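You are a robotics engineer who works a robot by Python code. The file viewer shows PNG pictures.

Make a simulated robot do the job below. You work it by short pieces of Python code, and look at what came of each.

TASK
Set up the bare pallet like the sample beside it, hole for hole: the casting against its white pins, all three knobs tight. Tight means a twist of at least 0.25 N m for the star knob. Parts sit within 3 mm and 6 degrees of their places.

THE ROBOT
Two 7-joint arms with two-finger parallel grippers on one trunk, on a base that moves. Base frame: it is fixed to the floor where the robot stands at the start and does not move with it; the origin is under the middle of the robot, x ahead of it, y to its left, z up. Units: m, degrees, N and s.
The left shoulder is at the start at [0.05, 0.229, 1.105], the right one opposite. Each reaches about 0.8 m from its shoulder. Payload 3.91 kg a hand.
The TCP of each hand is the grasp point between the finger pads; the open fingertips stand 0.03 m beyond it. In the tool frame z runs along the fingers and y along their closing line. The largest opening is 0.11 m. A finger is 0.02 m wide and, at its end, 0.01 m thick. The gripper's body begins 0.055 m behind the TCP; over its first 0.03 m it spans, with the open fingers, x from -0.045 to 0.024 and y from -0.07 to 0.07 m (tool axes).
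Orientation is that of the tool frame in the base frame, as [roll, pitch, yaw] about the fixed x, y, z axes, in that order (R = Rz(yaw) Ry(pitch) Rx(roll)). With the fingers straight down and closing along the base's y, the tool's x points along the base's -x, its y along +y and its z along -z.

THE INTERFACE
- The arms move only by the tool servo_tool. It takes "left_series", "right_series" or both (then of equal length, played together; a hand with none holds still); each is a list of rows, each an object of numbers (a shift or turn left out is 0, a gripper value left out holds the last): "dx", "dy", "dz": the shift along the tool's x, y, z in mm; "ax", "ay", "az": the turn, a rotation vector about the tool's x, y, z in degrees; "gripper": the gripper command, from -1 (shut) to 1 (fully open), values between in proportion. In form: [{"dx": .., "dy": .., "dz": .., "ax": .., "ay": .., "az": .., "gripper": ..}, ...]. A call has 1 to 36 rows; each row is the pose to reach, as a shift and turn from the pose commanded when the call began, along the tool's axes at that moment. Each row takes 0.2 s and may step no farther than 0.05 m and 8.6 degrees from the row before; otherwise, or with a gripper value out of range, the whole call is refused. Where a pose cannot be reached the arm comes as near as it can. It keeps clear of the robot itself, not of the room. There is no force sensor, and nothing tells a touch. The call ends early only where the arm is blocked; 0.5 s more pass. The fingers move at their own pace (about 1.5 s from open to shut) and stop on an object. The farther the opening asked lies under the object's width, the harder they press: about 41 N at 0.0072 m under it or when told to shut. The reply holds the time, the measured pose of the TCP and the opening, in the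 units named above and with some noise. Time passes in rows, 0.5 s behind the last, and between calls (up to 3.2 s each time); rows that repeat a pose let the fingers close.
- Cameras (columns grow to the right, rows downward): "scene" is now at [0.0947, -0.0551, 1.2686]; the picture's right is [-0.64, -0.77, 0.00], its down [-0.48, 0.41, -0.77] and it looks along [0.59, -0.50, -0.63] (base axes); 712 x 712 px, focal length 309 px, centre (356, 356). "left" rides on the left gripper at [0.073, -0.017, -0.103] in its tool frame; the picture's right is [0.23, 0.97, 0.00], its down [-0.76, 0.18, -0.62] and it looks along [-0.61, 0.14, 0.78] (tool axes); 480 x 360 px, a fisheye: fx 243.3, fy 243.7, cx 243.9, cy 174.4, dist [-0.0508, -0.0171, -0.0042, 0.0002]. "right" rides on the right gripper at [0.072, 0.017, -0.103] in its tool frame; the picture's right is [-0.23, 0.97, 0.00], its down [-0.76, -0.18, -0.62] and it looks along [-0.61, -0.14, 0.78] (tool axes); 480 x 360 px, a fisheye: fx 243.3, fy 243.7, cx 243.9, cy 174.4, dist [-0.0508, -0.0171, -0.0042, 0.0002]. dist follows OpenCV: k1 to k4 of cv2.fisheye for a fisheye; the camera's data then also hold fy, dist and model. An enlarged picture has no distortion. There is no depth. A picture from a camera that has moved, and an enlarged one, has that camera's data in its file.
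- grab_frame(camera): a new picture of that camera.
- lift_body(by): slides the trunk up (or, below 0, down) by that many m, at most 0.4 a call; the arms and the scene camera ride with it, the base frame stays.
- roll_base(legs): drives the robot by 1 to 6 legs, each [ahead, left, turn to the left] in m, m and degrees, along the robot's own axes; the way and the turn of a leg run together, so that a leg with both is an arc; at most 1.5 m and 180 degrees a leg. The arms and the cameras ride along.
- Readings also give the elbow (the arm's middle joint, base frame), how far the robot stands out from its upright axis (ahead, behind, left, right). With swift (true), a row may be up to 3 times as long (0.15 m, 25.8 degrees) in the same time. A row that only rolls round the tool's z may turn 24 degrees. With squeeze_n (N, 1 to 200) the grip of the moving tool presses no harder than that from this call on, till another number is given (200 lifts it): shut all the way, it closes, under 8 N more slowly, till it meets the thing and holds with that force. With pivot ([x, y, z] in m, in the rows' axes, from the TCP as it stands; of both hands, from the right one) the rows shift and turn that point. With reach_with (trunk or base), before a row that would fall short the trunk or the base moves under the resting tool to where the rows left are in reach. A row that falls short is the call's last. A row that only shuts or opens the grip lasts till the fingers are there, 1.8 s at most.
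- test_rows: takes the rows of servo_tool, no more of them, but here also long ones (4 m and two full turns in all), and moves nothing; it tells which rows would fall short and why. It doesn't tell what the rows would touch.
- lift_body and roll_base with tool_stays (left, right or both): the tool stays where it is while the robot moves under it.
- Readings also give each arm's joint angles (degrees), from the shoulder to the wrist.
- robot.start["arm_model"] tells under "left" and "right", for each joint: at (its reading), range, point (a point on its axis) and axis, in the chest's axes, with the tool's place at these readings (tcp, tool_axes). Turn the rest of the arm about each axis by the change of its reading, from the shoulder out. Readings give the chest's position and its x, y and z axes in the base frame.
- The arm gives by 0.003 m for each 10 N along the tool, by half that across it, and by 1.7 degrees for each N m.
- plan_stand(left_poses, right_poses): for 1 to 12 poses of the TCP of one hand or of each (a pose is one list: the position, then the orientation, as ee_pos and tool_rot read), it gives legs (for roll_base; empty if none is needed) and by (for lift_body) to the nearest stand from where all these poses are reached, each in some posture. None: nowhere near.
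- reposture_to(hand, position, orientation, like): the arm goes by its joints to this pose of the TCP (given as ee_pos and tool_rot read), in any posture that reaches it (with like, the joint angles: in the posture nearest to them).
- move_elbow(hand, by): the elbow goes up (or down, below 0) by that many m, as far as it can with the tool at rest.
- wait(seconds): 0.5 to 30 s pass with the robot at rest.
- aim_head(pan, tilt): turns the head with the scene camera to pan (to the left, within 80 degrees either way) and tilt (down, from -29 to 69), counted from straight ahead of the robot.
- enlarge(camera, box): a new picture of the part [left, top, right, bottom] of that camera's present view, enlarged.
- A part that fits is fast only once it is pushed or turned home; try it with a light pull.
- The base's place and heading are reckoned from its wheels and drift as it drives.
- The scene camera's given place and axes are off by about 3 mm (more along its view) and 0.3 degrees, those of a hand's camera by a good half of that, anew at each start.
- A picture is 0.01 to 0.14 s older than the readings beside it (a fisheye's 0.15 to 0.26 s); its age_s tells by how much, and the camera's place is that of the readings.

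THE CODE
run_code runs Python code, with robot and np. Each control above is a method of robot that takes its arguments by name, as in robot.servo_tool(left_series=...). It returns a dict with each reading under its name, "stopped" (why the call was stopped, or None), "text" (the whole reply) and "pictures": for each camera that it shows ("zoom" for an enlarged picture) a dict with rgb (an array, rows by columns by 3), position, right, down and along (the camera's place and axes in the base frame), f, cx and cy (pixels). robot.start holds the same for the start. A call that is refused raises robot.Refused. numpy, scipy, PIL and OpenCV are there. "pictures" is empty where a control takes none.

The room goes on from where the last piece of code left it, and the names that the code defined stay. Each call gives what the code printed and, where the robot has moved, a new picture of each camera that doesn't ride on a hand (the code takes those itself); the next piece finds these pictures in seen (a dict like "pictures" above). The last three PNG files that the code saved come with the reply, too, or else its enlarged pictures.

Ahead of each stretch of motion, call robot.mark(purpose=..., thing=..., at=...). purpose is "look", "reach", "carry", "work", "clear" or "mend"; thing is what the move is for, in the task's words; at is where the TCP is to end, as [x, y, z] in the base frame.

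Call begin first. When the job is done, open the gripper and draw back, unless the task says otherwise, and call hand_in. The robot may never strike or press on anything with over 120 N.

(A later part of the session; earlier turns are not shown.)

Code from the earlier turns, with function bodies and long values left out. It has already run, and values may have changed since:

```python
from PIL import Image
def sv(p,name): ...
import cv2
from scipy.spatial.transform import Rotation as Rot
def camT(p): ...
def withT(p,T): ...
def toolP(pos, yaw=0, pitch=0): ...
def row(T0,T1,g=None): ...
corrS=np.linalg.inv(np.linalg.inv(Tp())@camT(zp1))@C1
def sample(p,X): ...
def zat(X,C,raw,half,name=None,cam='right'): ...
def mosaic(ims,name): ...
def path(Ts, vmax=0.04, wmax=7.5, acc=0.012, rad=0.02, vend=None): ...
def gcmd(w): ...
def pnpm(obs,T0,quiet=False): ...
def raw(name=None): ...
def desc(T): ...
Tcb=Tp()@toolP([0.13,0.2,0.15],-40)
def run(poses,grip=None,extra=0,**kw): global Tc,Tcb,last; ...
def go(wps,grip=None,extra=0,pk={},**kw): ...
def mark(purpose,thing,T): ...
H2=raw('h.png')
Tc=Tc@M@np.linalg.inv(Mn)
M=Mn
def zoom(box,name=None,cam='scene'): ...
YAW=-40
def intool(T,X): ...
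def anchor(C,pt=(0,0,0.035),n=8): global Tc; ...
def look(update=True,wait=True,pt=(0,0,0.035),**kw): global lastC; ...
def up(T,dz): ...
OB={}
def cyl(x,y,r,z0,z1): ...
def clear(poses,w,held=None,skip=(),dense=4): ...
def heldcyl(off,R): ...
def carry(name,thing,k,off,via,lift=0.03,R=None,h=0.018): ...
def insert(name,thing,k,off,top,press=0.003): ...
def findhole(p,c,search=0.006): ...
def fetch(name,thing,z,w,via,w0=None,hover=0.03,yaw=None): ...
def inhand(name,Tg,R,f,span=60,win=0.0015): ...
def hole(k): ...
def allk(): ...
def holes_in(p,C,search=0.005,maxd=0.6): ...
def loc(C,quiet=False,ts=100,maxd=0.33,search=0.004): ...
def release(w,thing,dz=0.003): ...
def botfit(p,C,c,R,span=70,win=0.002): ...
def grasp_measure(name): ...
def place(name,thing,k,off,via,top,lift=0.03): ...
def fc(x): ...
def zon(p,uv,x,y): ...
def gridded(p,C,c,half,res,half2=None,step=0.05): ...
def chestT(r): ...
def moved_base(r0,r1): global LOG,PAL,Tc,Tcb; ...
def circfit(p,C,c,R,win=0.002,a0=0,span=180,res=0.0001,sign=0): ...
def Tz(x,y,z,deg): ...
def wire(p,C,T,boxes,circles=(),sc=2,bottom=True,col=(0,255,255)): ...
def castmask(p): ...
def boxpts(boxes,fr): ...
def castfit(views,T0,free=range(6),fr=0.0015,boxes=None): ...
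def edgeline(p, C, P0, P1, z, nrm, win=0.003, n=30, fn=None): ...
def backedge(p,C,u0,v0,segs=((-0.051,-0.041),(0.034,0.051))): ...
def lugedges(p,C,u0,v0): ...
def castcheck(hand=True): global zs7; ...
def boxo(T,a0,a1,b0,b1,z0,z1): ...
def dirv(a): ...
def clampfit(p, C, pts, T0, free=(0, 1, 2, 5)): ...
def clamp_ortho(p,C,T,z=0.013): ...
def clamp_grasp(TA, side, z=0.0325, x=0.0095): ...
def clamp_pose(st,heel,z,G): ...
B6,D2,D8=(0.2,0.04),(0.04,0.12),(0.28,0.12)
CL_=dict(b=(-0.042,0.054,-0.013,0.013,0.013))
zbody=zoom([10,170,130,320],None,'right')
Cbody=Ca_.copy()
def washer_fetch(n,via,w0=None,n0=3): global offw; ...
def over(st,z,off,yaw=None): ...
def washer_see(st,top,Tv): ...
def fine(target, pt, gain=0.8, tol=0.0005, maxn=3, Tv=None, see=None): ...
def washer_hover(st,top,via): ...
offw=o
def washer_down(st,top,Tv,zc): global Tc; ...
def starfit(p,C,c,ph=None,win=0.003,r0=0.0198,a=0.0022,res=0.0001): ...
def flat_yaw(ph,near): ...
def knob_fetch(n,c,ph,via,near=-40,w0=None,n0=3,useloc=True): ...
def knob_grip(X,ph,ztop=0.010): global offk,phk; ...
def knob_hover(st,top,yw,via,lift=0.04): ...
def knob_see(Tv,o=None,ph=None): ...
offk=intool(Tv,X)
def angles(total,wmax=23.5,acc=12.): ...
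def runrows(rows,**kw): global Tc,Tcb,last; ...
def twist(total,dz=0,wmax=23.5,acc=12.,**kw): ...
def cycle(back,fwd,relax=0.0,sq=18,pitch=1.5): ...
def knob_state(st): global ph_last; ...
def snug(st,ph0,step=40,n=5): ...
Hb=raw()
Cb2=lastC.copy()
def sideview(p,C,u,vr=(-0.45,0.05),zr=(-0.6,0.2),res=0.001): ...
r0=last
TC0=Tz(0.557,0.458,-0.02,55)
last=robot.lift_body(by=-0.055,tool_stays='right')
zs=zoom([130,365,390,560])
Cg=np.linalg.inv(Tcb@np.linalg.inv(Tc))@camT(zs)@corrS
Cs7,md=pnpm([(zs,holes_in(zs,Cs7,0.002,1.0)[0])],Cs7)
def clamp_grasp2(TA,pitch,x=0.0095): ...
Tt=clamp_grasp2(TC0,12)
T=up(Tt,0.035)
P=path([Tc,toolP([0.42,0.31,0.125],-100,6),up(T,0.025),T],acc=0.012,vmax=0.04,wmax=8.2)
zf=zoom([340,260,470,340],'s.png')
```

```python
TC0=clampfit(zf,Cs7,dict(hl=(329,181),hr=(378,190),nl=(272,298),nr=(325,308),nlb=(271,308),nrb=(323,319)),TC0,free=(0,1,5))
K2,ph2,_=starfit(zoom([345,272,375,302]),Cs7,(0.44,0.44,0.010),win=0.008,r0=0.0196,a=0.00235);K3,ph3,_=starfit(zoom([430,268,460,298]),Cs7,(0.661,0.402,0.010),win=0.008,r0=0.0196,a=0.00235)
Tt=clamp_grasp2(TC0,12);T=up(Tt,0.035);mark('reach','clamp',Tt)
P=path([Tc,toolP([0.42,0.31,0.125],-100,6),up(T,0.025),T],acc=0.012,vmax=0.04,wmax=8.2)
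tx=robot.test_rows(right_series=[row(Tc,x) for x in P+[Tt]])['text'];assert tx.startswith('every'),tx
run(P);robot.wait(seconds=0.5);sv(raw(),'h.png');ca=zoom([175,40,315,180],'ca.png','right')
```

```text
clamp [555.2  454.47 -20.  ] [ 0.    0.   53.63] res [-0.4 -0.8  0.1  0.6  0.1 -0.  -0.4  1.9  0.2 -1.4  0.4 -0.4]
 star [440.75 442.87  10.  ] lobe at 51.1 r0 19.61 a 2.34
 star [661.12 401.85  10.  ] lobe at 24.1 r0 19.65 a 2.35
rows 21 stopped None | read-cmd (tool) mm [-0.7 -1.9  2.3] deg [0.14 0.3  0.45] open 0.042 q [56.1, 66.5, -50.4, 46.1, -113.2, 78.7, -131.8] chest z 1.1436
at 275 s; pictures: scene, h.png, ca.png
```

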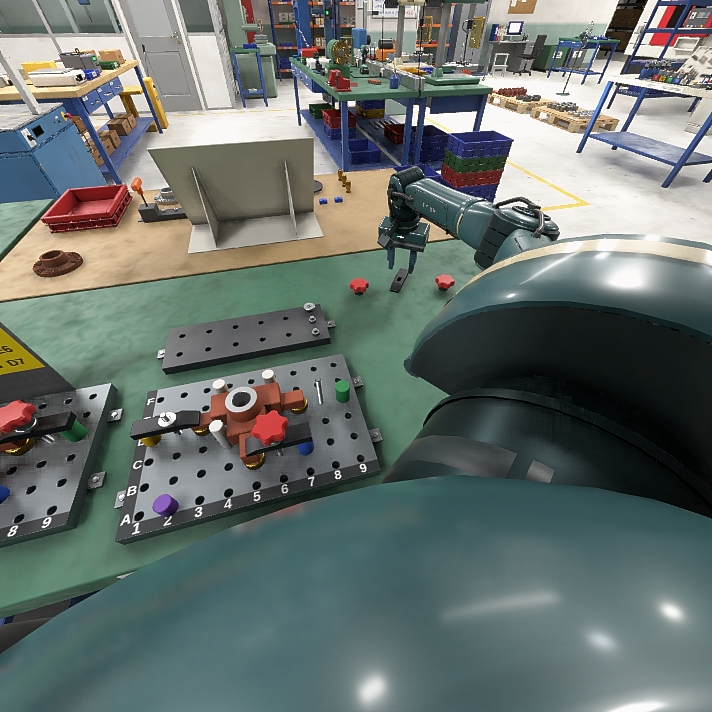

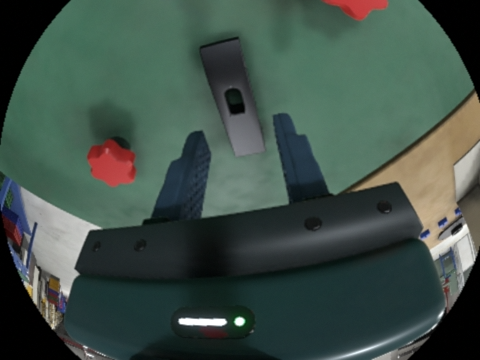

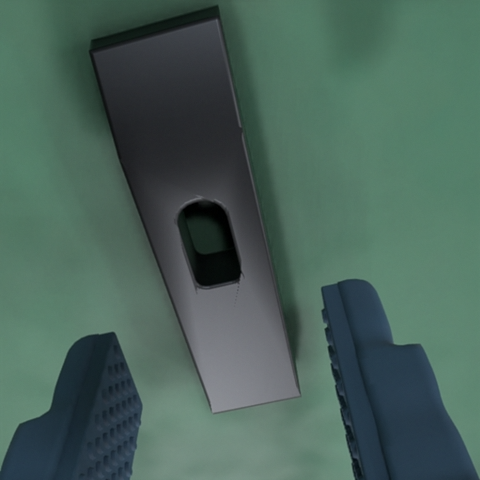

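```python
Ca_=Tc@M
TA=clampfit(ca,Ca_,dict(hl=(301,396),hr=(212,412),nl=(219,17),nr=(90,52),nlb=(218,6),nrb=(91,40)),TC0)
assert abs(TA[2,3]+0.02)<0.004
T=clamp_grasp2(TA,12);print(desc(T))
P=path([Tc,up(T,0.02),T],acc=0.008,rad=0.008)
run(P+[T],grip=[0.042]*len(P)+[0]);Tg=Tc.copy();GA=np.linalg.inv(Tg)@TA
cg=zoom([175,40,315,180],None,'right');o1=clamp_ortho(cg,Tc@M,TA)
assert 0.024<last['right_opening']<0.027
T=clamp_pose(D8,0,0.073,GA);print(desc(T));mark('carry','clamp',clamp_pose(D8,0,0.035,GA))
P=path([Tc,toolP(Tc[:3,3]+[-0.002,-0.004,0.045],-36.4,12),toolP([0.33,0.18,0.118],-82,12),up(T,0.012),T],acc=0.011,vmax=0.045,rad=0.015)
hc=[([-0.045,-0.013,0.008],[0.052,0.013,0.034])]
clear(P,0.026,hc);assert clear(P,0.026)>0.004;tx=robot.test_rows(right_series=[row(Tc,x) for x in P+[clamp_pose(D8,0,0.035,GA)]])['text'];print(tx);assert tx.startswith('every')
run(P)
Tv=look(maxd=0.4,search=0.006,pt=GA[:3,3])
cg2=zoom([175,40,315,180],None,'right')
zs=zoom([120,340,390,560]);Cs7,md=pnpm([(zs,holes_in(zs,Cs7,0.004,1.0)[0])],Cs7)
sc=zoom([280,340,365,425])
Image.fromarray(wire(sc,Cs7,Tv@GA,CL_.values(),[(0,0,0.013,0.0056)],sc=1.3)).save('s.png')
Image.fromarray(np.vstack([o1,clamp_ortho(cg2,Tv@M,Tv@GA),clamp_ortho(cg2,Tv@M,Tz(0.28,0.12,0.067,0),0)])).save('o.png');print((Tv@GA)[:3,3],Rot.from_matrix((Tv@GA)[:3,:3]).as_euler('xyz',degrees=True))
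```

```text
clamp [556.74 455.12 -20.53] [ 0.    0.   53.58] res [-0.5 -0.6  0.1  0.4  0.3 -1.2 -0.8 -0.6  0.5  0.4  0.4  1.5]
pos mm [559.27 458.55  13.01] yaw -35.82 tilt v -7.09 u 9.71
rows 6 stopped None | read-cmd (tool) mm [-0.5 -3.   3.8] deg [0.15 0.5  0.49] open 0.0256 q [53.6, 63.8, -50.9, 41.7, -112.6, 74.1, -133.1] chest z 1.1436
pos mm [284.26 120.   106.54] yaw -90.00 tilt v -12.00 u -0.00
 clearance mm [('sD8', 1.9), ('castR', 27.5), ('castbody', 32.4)]
 clearance mm [('sD8', 11.1), ('k2', 42.1), ('green', 47.5)]
every row is in reach
rows 16 stopped None | read-cmd (tool) mm [-0.4  0.5  0.4] deg [ 0.39 -0.07 -0.05] open 0.0256 q [66.3, 62.1, -69.6, 128.2, -97.0, 107.7, 8.8] chest z 1.1445
tiles 7 holes 11 [] med px 0.153
 cmd  pos mm [284.26 120.   106.54] yaw -90.00 tilt v -12.00 u -0.00
 seen pos mm [284.64 120.15 106.77] yaw -89.62 tilt v -12.07 u 0.19
[0.2804 0.1202 0.0732] [ 0.1122 -0.067   0.3752]
at 281 s; pictures: scene, s.png, o.png
```

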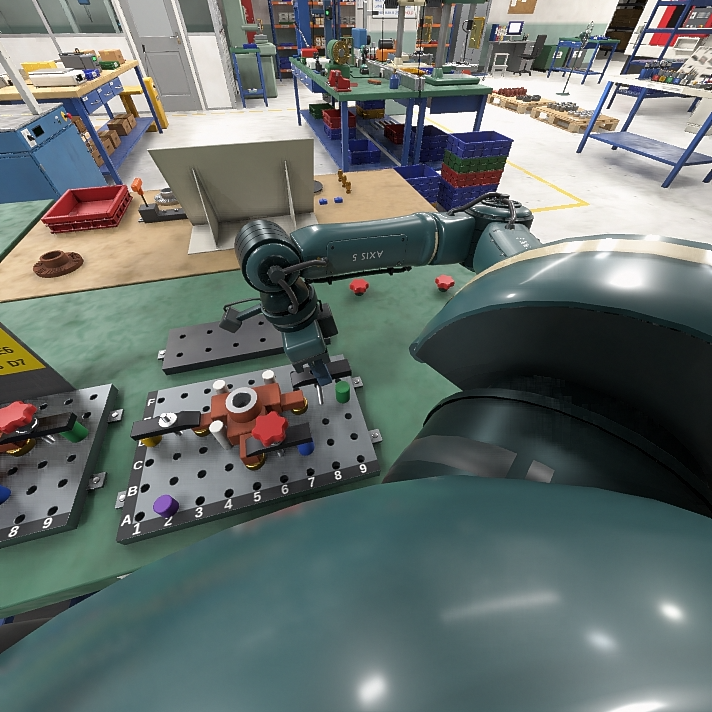

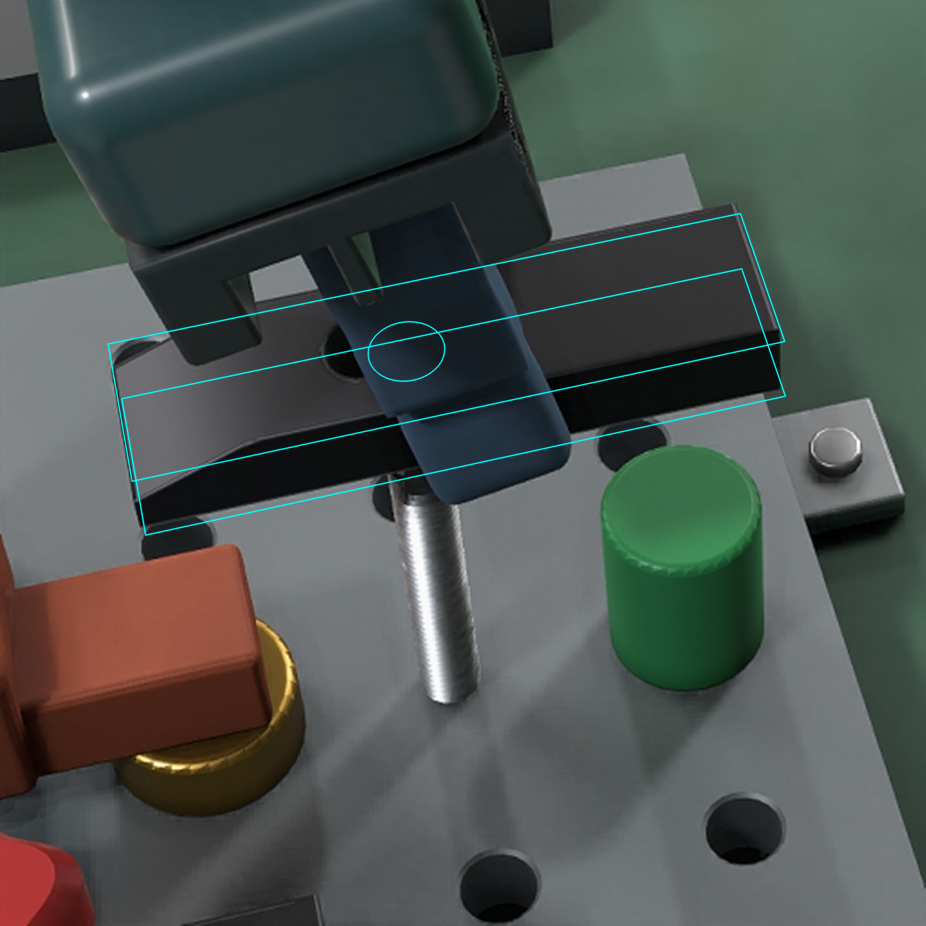

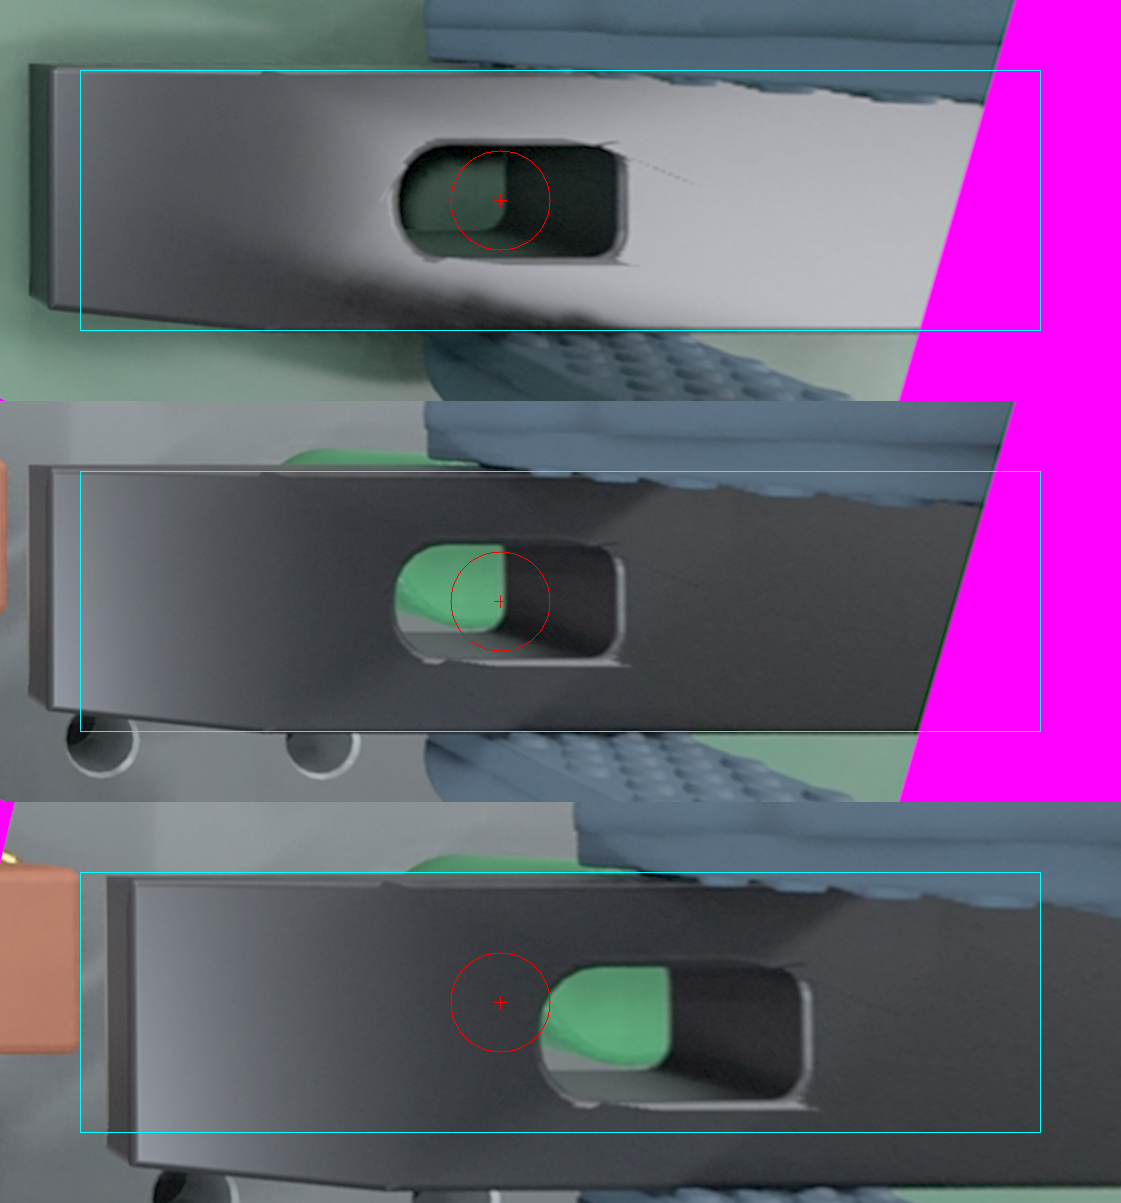

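```python
GA=GA@Tz(-0.0003,0.0001,0.0015,0)
go([clamp_pose(D8,0,0.0705,GA),clamp_pose(D8,0,0.0338,GA)],pk=dict(acc=0.004,rad=0.001,vmax=0.010))
Tv=look(update=False,maxd=0.4);print((Tv@GA)[:3,3],Rot.from_matrix((Tv@GA)[:3,:3]).as_euler('xyz',degrees=True))
sc=zoom([280,350,365,435]);Image.fromarray(wire(sc,Cs7,Tz(0.28,0.12,0.035,0),CL_.values(),sc=1.3)).save('s.png');cg2=zoom([175,50,315,190],'g.png','right')
```

```text
rows 7 stopped None | read-cmd (tool) mm [-0.7  0.5 -0.9] deg [0.25 0.1  0.43] open 0.0256 q [61.6, 61.7, -72.6, 126.8, -103.5, 103.0, 8.4] chest z 1.1446
tiles 9 holes 11 [] med px 0.188
 cmd  pos mm [284.56 119.9   65.84] yaw -90.00 tilt v -12.00 u -0.00
 seen pos mm [283.31 120.08  67.03] yaw -90.19 tilt v -11.94 u 0.11
[0.2787 0.1203 0.035 ] [ 0.1496  0.0586 -0.1876]
at 283 s; pictures: scene, s.png, g.png
```

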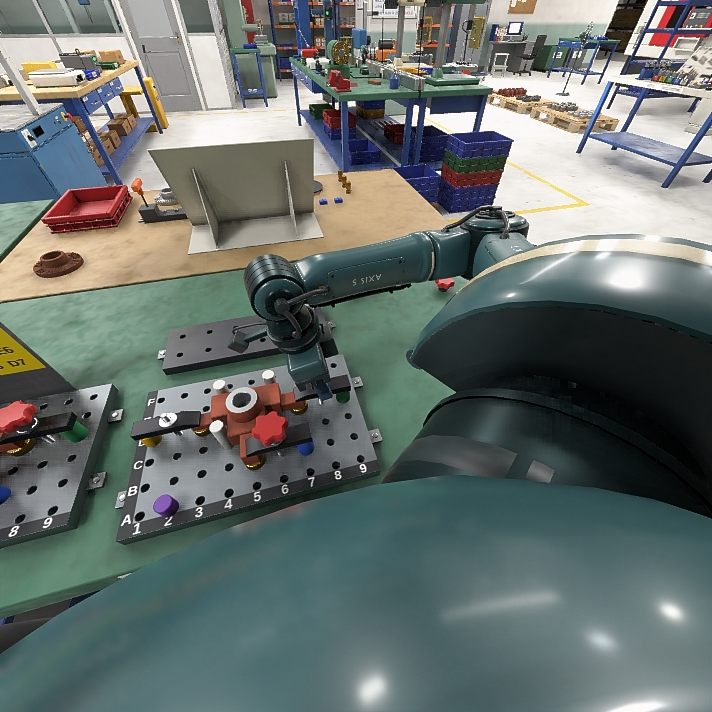

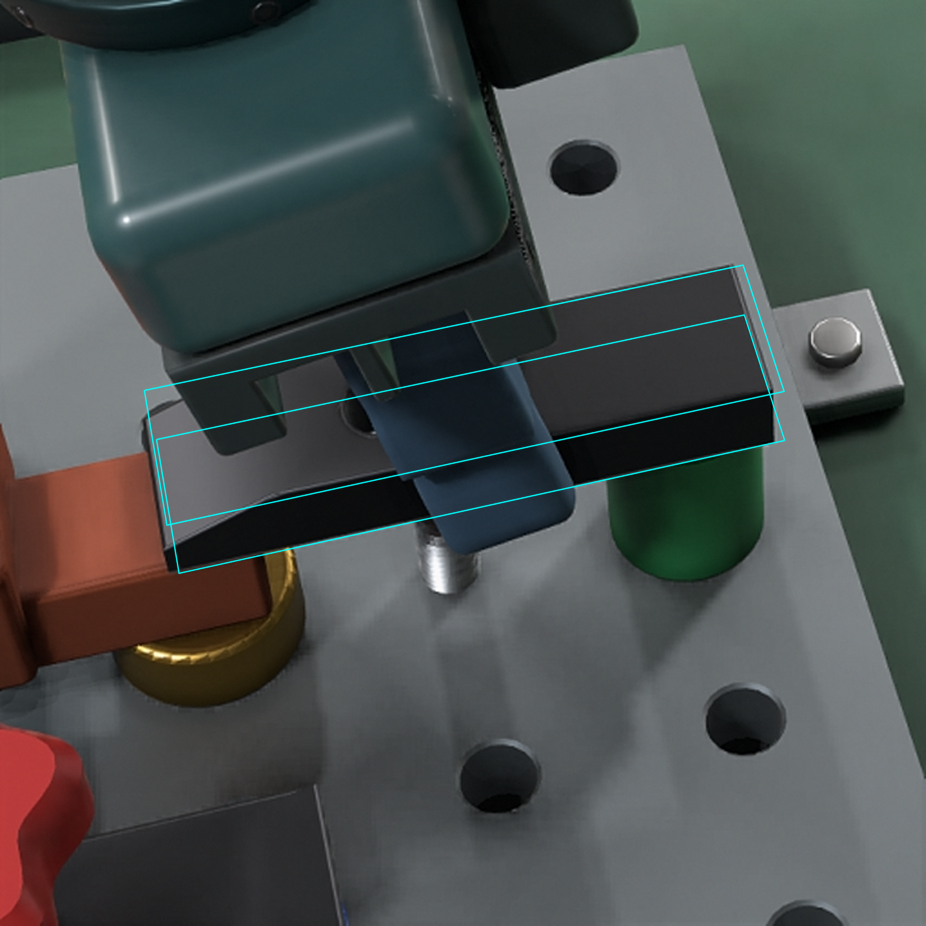

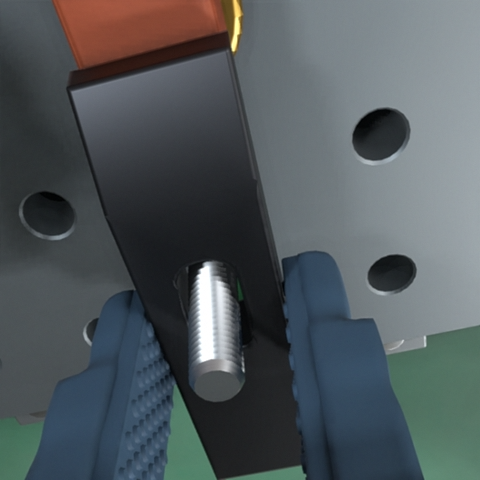

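```python
T=Tc.copy();T[:3,3]+=[0.0016,-0.0001,0.001];mark('clear','clamp',up(T,0.045))
run([T,T],grip=[None,0.040])
OB['clampD8']=boxo(Tz(0.28,0.12,0.035,0),-0.042,0.054,-0.013,0.013,0,0.013)
washer_fetch('w3',[up(Tc,0.042),toolP([0.295,0.22,0.105],-70,5)])
print(offw)
```

```text
rows 2 stopped None | read-cmd (tool) mm [ 0.7 -0.6  2. ] deg [0.33 0.1  0.33] open 0.0411 q [61.4, 62.1, -72.6, 127.1, -103.6, 102.8, 8.2] chest z 1.1444
 clearance mm [('clampD8', 5.8), ('sD8', 7.9), ('w3', 11.3)]
rows 13 stopped None | read-cmd (tool) mm [-2.3 -1.3  3.1] deg [0.03 0.23 0.37] open 0.0378 q [67.5, 54.1, -67.9, 67.1, -103.0, 87.9, -94.1] chest z 1.1445
few holes 1
 washer [304.13 385.33  10.7 ] 10.24 0.18
Traceback (most recent call last):
  File "code104", line 5, in <module>
    washer_fetch('w3',[up(Tc,0.042),toolP([0.295,0.22,0.105],-70,5)])
    ~~~~~~~~~~~~^^^^^^^^^^^^^^^^^^^^^^^^^^^^^^^^^^^^^^^^^^^^^^^^^^^^^
  File "code79", line 15, in washer_fetch
    assert np.linalg.norm(X[:2]-WP[n])<0.0015
           ^^^^^^^^^^^^^^^^^^^^^^^^^^^^^^^^^^
AssertionError
at 288 s; pictures: scene, 1509_zoom.png, 1510_zoom.png
```

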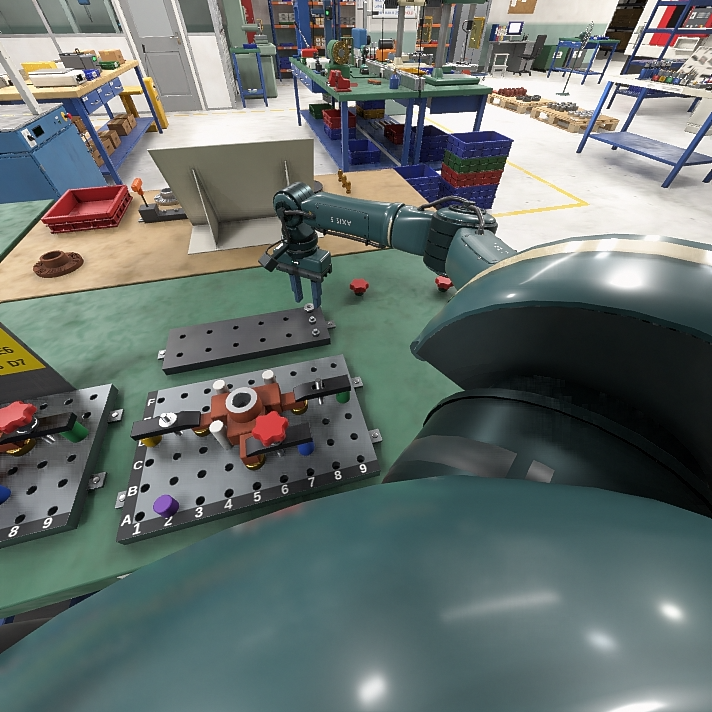

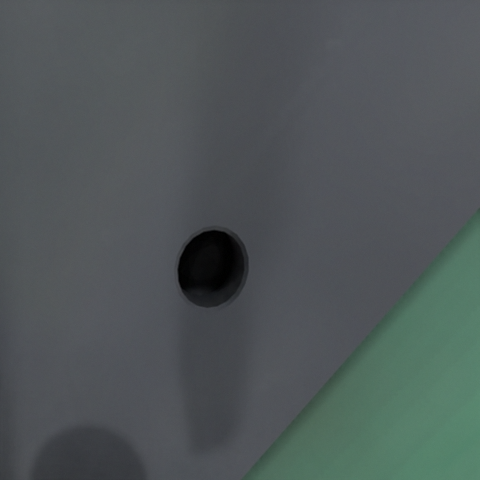

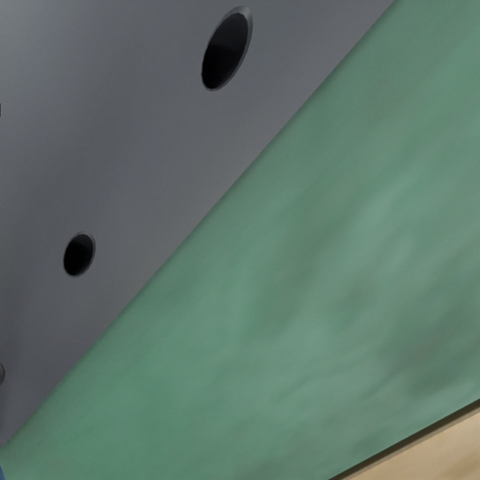

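```python
def loc_w3(win=0.004):
    C=Tc@M;c=np.array([0.3023,0.382,0.011])
    g=zat(c,C,H2,40);X,R_,e,im=circfit(g,C,c,0.00545,win=win,sign=1);X,R_,e,im=circfit(g,C,X,0.00545,win=0.001,sign=1)
    h=zat(hole('pin3'),C,H2,40);f=findhole(withT(h,C),hole('pin3'),0.005)
    rays=[(c,X-C[:3,3]),(hole('pin3'),f[0]-C[:3,3])];A_=np.zeros((3,3));b=np.zeros(3)
    for P_,d in rays: d=d/np.linalg.norm(d);Mx=np.eye(3)-np.outer(d,d);A_+=Mx;b+=Mx@P_
    pos=np.linalg.solve(A_,b);print(' shift mm',((pos-C[:3,3])*1e3).round(2),'R',round(R_*1e3,2),'res',round(e*1e3,2));mosaic([cv2.resize(im,(480,480)),g['rgb']],'o.png');return pos-C[:3,3]
d=loc_w3()
```

```text
shift mm [-0.19  1.27 -0.99] R 5.51 res 0.0
at 288 s; pictures: o.png
```

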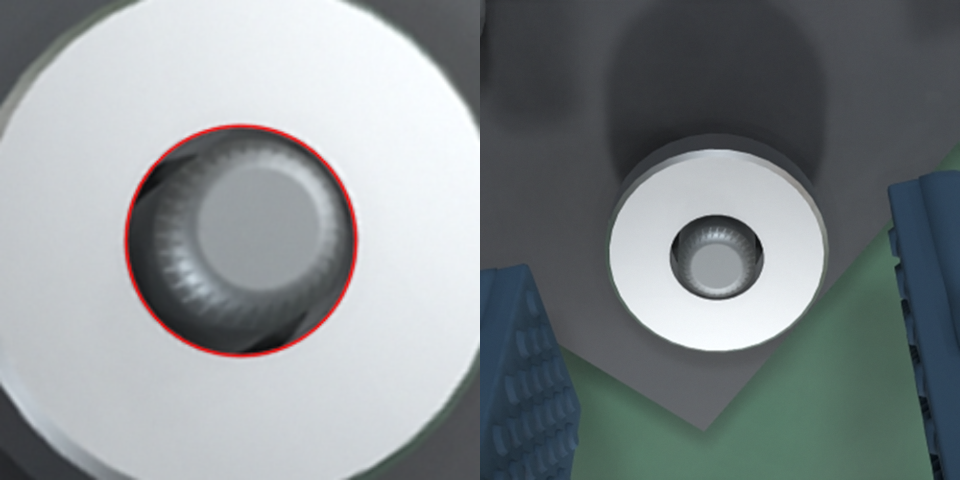

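```python
Tc[:3,3]+=d*0.9
Tt=toolP([0.3023,0.382,0.035],YAW);mark('reach','washer',Tt)
P=path([Tc,up(Tt,0.010),Tt],acc=0.005,rad=0.004)
run(P+[Tt],grip=[0.038]*len(P)+[0]);OB.pop('w3');robot.wait(seconds=0.5)
d=loc_w3();raw('r.png');print(offw)
```

```text
rows 5 stopped None | read-cmd (tool) mm [-2.  -1.3  2.4] deg [0.03 0.23 0.47] open 0.0233 q [65.8, 53.9, -68.2, 66.9, -103.2, 86.0, -94.0] chest z 1.1445
 shift mm [ 0.03 -0.31 -0.75] R 5.48 res 0.0
[-0.0009  0.0002  0.0279]
at 290 s; pictures: scene, o.png, r.png
```

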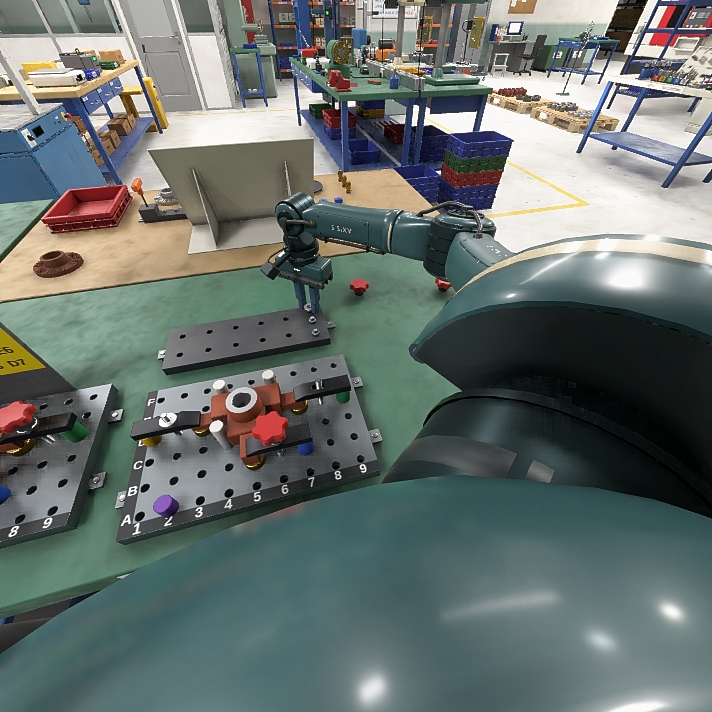

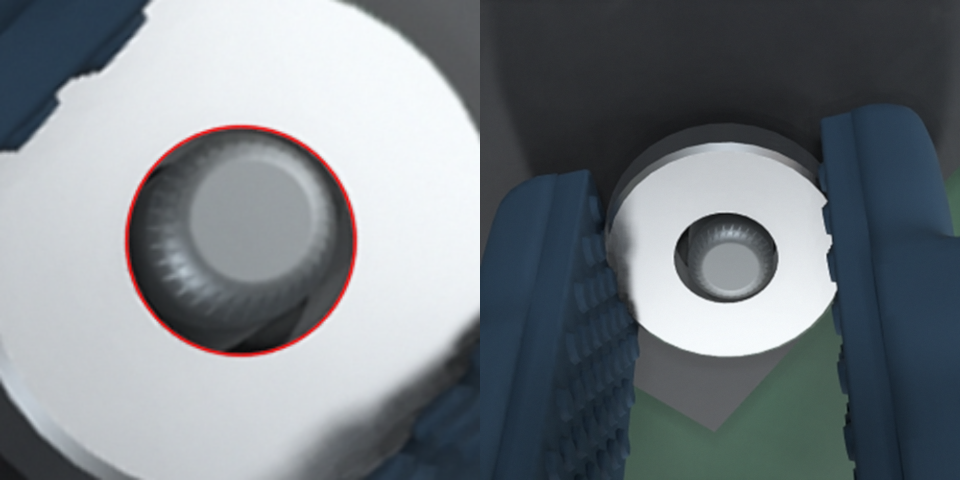

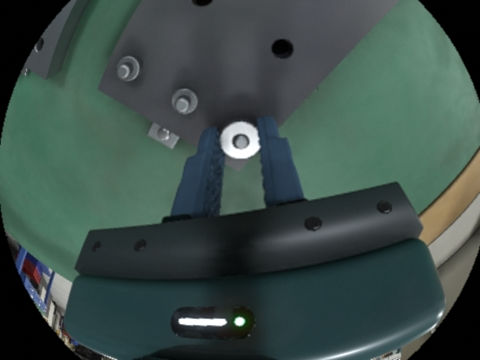

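```python
Tc[:3,3]+=d
offw=intool(Tc,np.array([0.3023,0.382,0.006]));print(offw)
washer_hover(D8,0.067,[toolP([0.29,0.22,0.115],YAW)])
Tv=look(update=False,maxd=0.4);offw=washer_see(D8,0.067,Tv)
```

```text
[-0.0002  0.0002  0.0283]
 clearance mm [('sD8', 4.0), ('clampD8', 22.3), ('castR', 35.6)]
rows 12 stopped None | read-cmd (tool) mm [-0.9 -0.5  1.8] deg [0.03 0.33 0.57] open 0.0232 q [63.0, 70.1, -67.4, 132.4, -98.6, 93.3, -44.5] chest z 1.1469
tiles 10 holes 22 ['pad2', 'pad3', 'blue', 'yellow', 'pin2', 'green', 'purple'] med px 0.198
 cmd  pos mm [280.03 119.69 100.25] yaw -40.00 tilt v 0.00 u -0.00
 seen pos mm [280.37 119.56 101.6 ] yaw -40.32 tilt v 0.46 u 0.04
 hole at [280.2  119.84  78.35] R 5.44 0.0 in hand [-0.24  0.13 28.25]
at 293 s; pictures: scene, o.png
```

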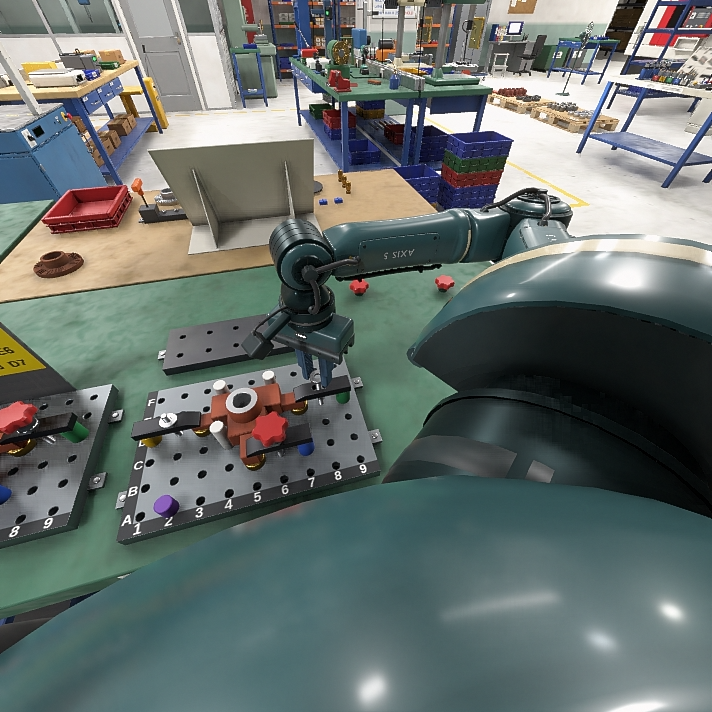

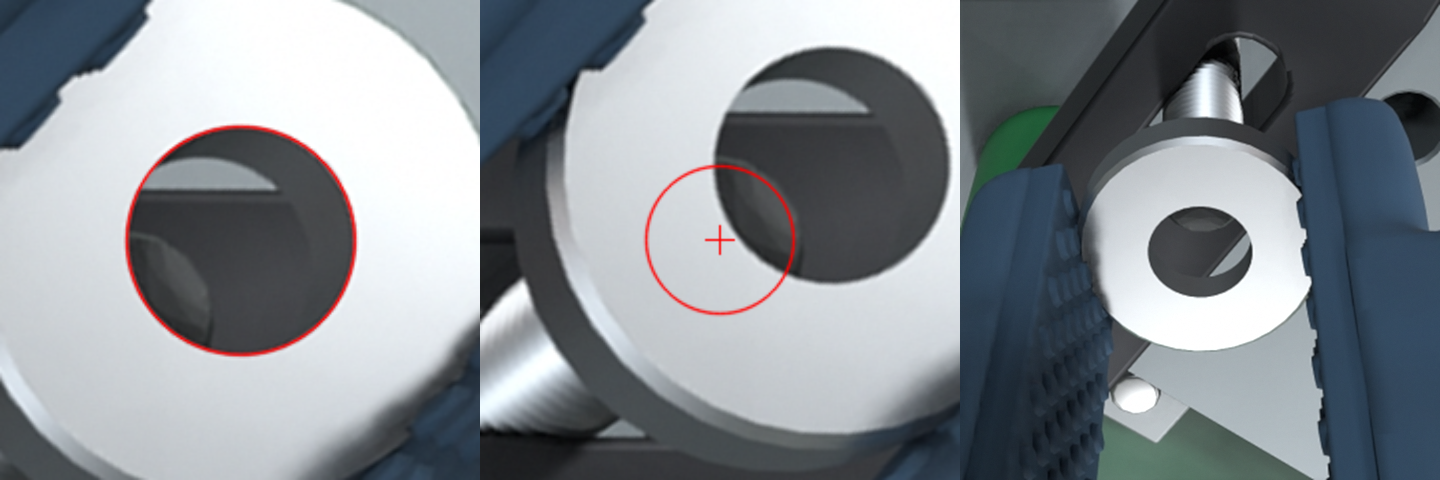

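```python
e=np.array(D8+(0.0688,))-(Tv@np.r_[offw,1])[:3];print(e*1e3)
Tc[:3,3]=np.array(D8+(0.0688,))-e*[0.6,0.6,1]-Tc[:3,:3]@offw
T=over(D8,0.048+0.0008+max(0,0.030-offw[2]),offw)
go([T],pk=dict(acc=0.003,vmax=0.006))
Tv=look(update=False,maxd=0.4);o=washer_see(D8,0.067,Tv);print(' washer bottom',((Tv@np.r_[o,1])[:3]*1e3).round(2))
```

```text
[-0.199   0.1592 -4.5512]
rows 6 stopped None | read-cmd (tool) mm [-0.6 -1.   1.6] deg [0.13 0.23 0.47] open 0.0232 q [60.1, 69.6, -69.3, 131.4, -102.4, 90.7, -44.8] chest z 1.1469
tiles 9 holes 18 ['green', 'yellow', 'pad2', 'blue', 'pin2', 'purple'] med px 0.128
 cmd  pos mm [279.94 119.74  78.8 ] yaw -40.00 tilt v 0.00 u -0.00
 seen pos mm [279.29 120.02  78.8 ] yaw -40.31 tilt v 0.44 u 0.01
 hole at [279.32 120.34  55.55] R 5.52 0.12 in hand [-0.4   0.02 28.25]
 washer bottom [279.32 120.34  50.55]
at 295 s; pictures: scene, o.png
```

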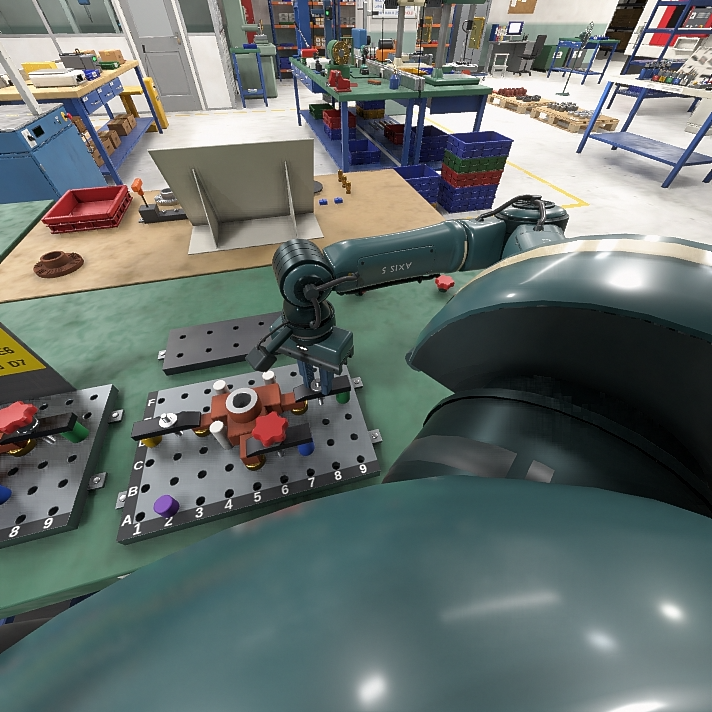

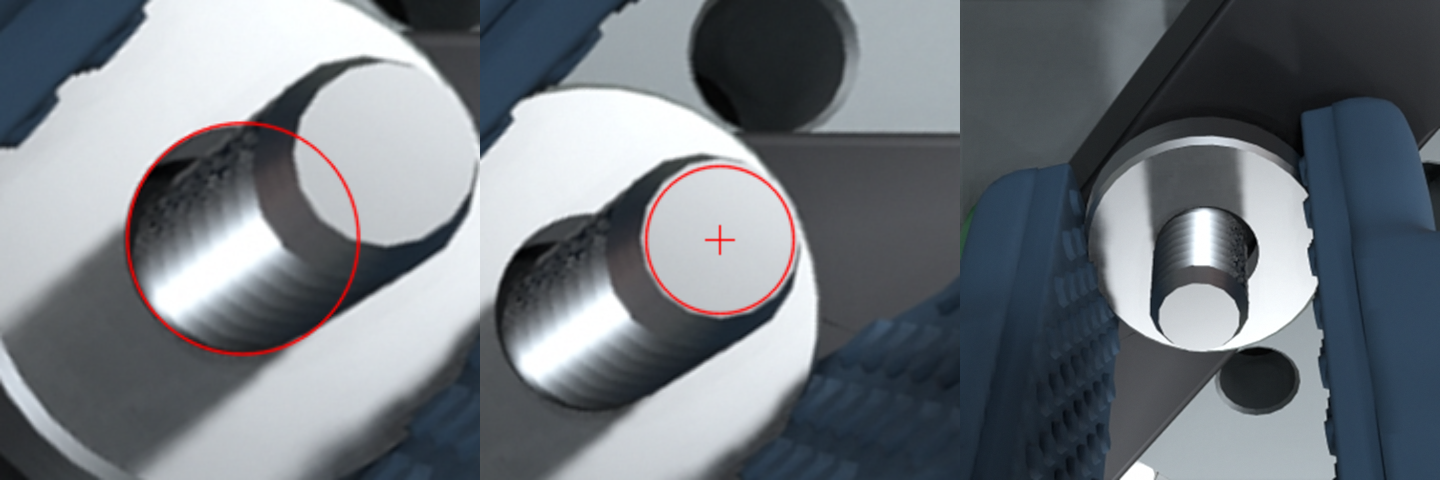

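```python
anchor(lastC);mark('clear','washer',up(Tc,0.03))
run([up(Tc,0.0004)],grip=0.038)
OB['wD8']=cyl(0.28,0.12,0.013,0.048,0.053)
for c,ph in ((K2,ph2),(K3,ph3)):
    for near in (-70,-40,-10):
        yw=flat_yaw(ph,near);Tt=toolP([c[0],c[1],0.024],yw)
        print(c,ph,yw,robot.test_rows(right_series=[row(Tc,x) for x in [up(Tc,0.04),up(Tt,0.06),up(Tt,0.027),Tt]])['text'][:500])
p=zat(np.array(D8+(0.053,)),Tc@M,H2,50,'o.png')
```

```text
rows 1 stopped None | read-cmd (tool) mm [-0.7 -1.   2.1] deg [0.13 0.23 0.47] open 0.038 q [60.1, 69.6, -69.3, 131.5, -102.4, 90.6, -44.8] chest z 1.1469
[0.4407 0.4429 0.01  ] 51.11540500991709 -98.88459499008292 every row is in reach
[0.4407 0.4429 0.01  ] 51.11540500991709 -38.88459499008292 every row is in reach
[0.4407 0.4429 0.01  ] 51.11540500991709 -38.88459499008292 every row is in reach
[0.6611 0.4019 0.01  ] 24.051839767843948 -65.94816023215606 every row is in reach
[0.6611 0.4019 0.01  ] 24.051839767843948 -65.94816023215606 every row is in reach
[0.6611 0.4019 0.01  ] 24.051839767843948 -5.948160232156056 right hand would fall short: row 2, 3, 4 (row 2: joint 7 at its end (1 is at the shoulder); short by 0.017 m and 1.0 degrees; another posture of the arm reaches the last pose; with reach_with the robot looks for a place from which the rows are in reach)
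at 296 s; pictures: scene, o.png
```

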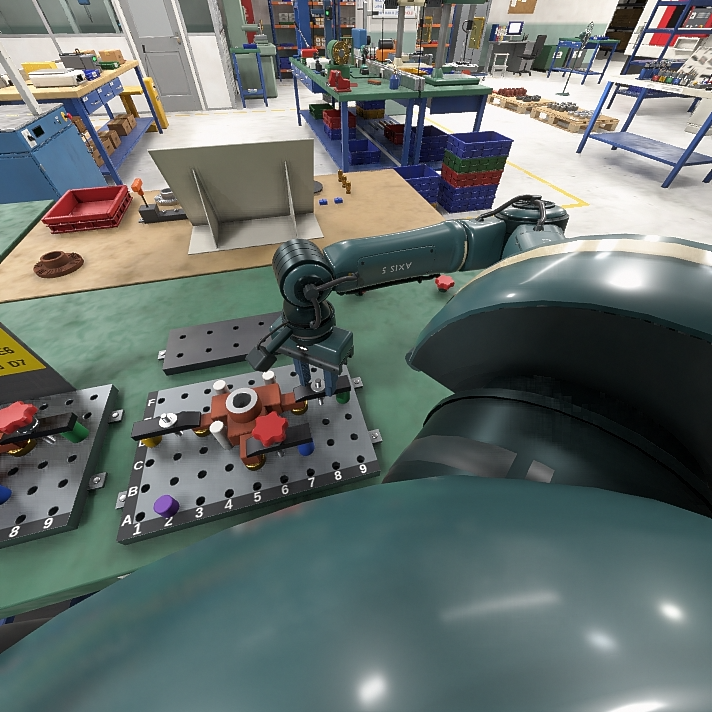

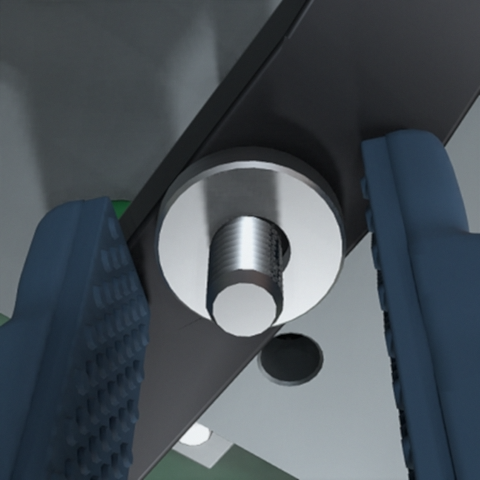

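```python
X,ph=knob_fetch('k2',K2,ph2,[up(Tc,0.04)],near=-40,w0=0.038,useloc=False)
print((X-K2)*1e3);raw('r.png');
```

```text
clearance mm [('clampD8', 2.5), ('wD8', 5.3), ('sD8', 13.7)]
rows 14 stopped None | read-cmd (tool) mm [-2.8 -1.7  3.2] deg [-0.07  0.24  0.59] open 0.0623 q [69.5, 58.8, -68.0, 45.2, -100.0, 85.6, -121.1] chest z 1.1427
 star [439.5 443.8  11. ] lobe at 51.7 r0 19.64 a 2.35
[-1.2483  0.9304  1.    ]
at 299 s; pictures: scene, o.png, r.png
```

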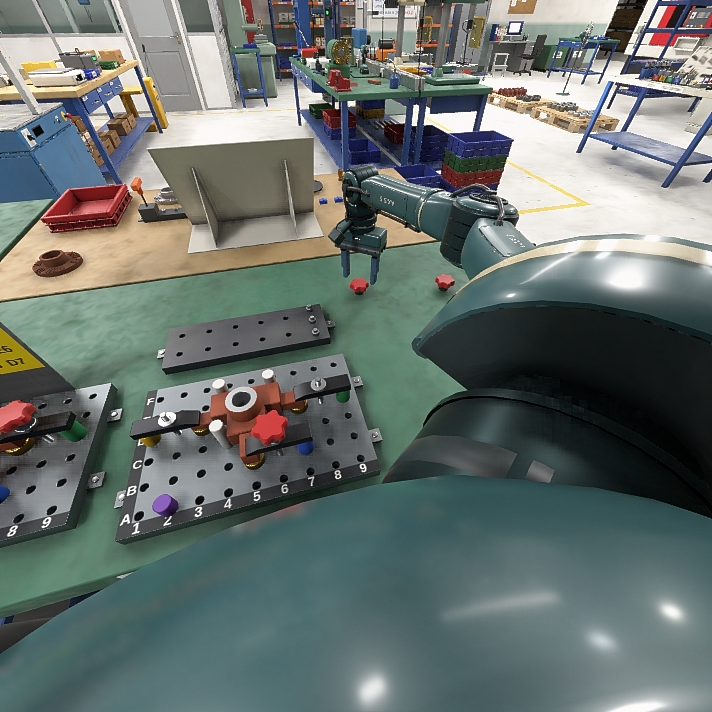

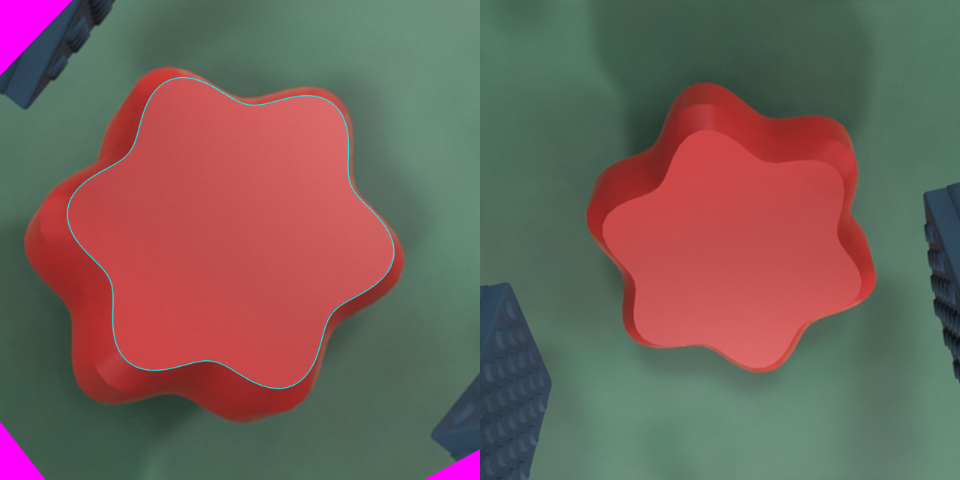

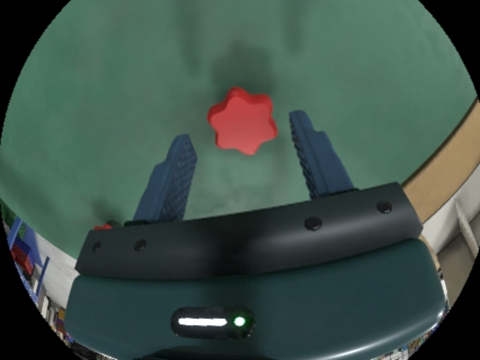

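```python
print(offk)
knob_grip(X,ph,ztop=0.011);OB.pop('k2');
for yw in (55,60,68,75):
    T=over(D2,0.059+0.036,offk,yw)
    P=path([Tc,up(Tc,0.05),toolP([0.22,0.28,0.16],10),up(T,0.03),T],acc=0.011,vmax=0.04,wmax=8.0,rad=0.012)
    print(yw,len(P),robot.test_rows(right_series=[row(Tc,x) for x in P])['text'][:400])
```

```text
[-0.0003  0.0002  0.014 ]
rows 6 stopped None | read-cmd (tool) mm [-1.  -3.   3.5] deg [0.13 0.24 0.29] open 0.0468 q [66.9, 57.2, -68.2, 42.7, -99.5, 82.3, -122.9] chest z 1.1427
 star [439.92 444.51  11.  ] lobe at 51.7 r0 19.66 a 2.34
 top centre in hand [-0.81  0.11 14.  ] turn -0.0
55 19 every row is in reach
60 20 every row is in reach
68 21 every row is in reach
75 21 every row is in reach
at 302 s; pictures: scene, o.png
```

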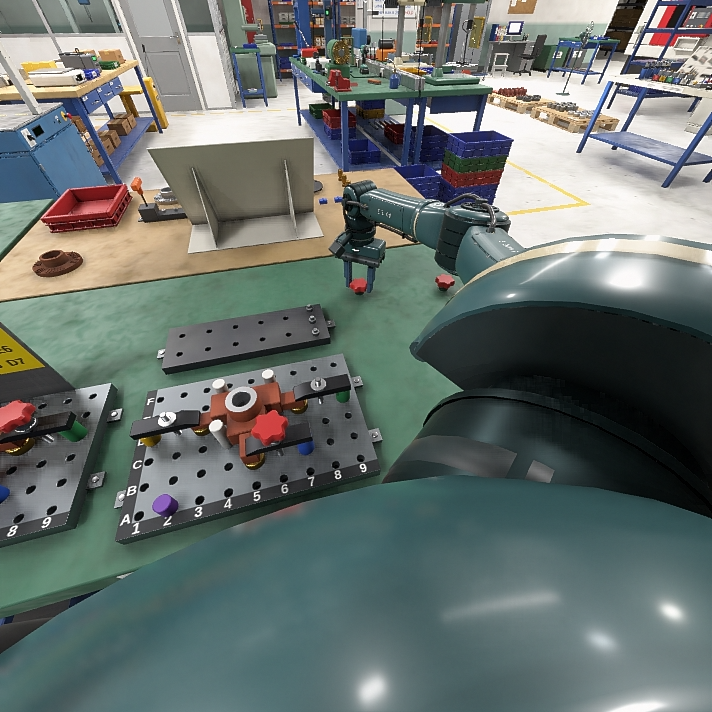

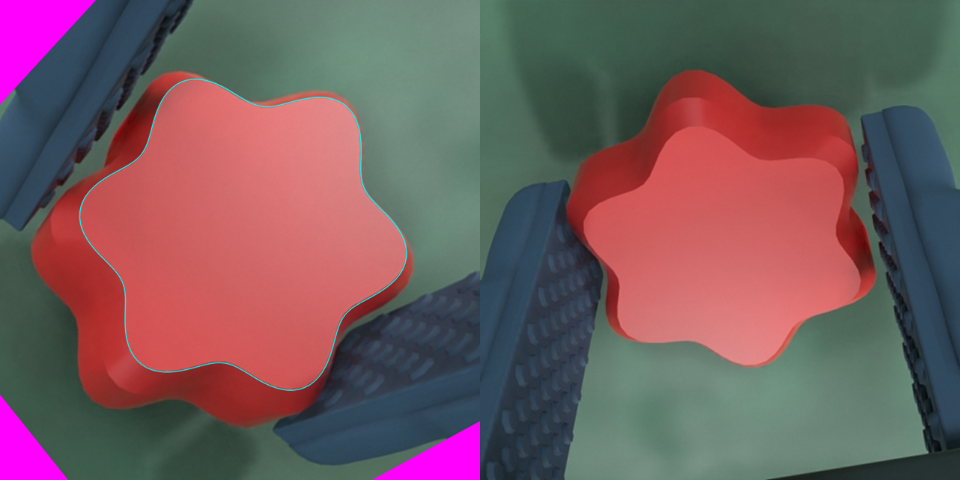

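```python
knob_hover(D2,0.059,68,[toolP([0.20,0.26,0.155],15)],lift=0.045)
Tv=look(update=False,maxd=0.4);X,ph=knob_see(Tv);print(intool(Tv,X)*1e3);raw('r.png');
```

```text
clearance mm [('sD2', 4.0), ('wD2', 19.0), ('clampD2', 24.0)]
rows 20 stopped None | read-cmd (tool) mm [-0.3 -1.9  1.6] deg [-0.04  0.23  0.57] open 0.0468 q [76.5, 23.5, -76.1, 93.3, -102.0, 98.8, -145.3] chest z 1.1427
tiles 12 holes 20 ['pad2', 'pad3', 'blue', 'yellow', 'pin2', 'green', 'purple', 'pin1', 'pin3', 'pad1'] med px 0.13
 cmd  pos mm [ 40.79 119.8  109.  ] yaw 68.00 tilt v 0.00 u -0.00
 seen pos mm [ 41.36 121.24 110.27] yaw 67.62 tilt v 0.35 u -0.06
 star [ 40.39 121.39  96.27] lobe at 37.6 r0 19.69 a 2.34
[-0.8801  0.1784 14.0006]
at 307 s; pictures: scene, o.png, r.png
```

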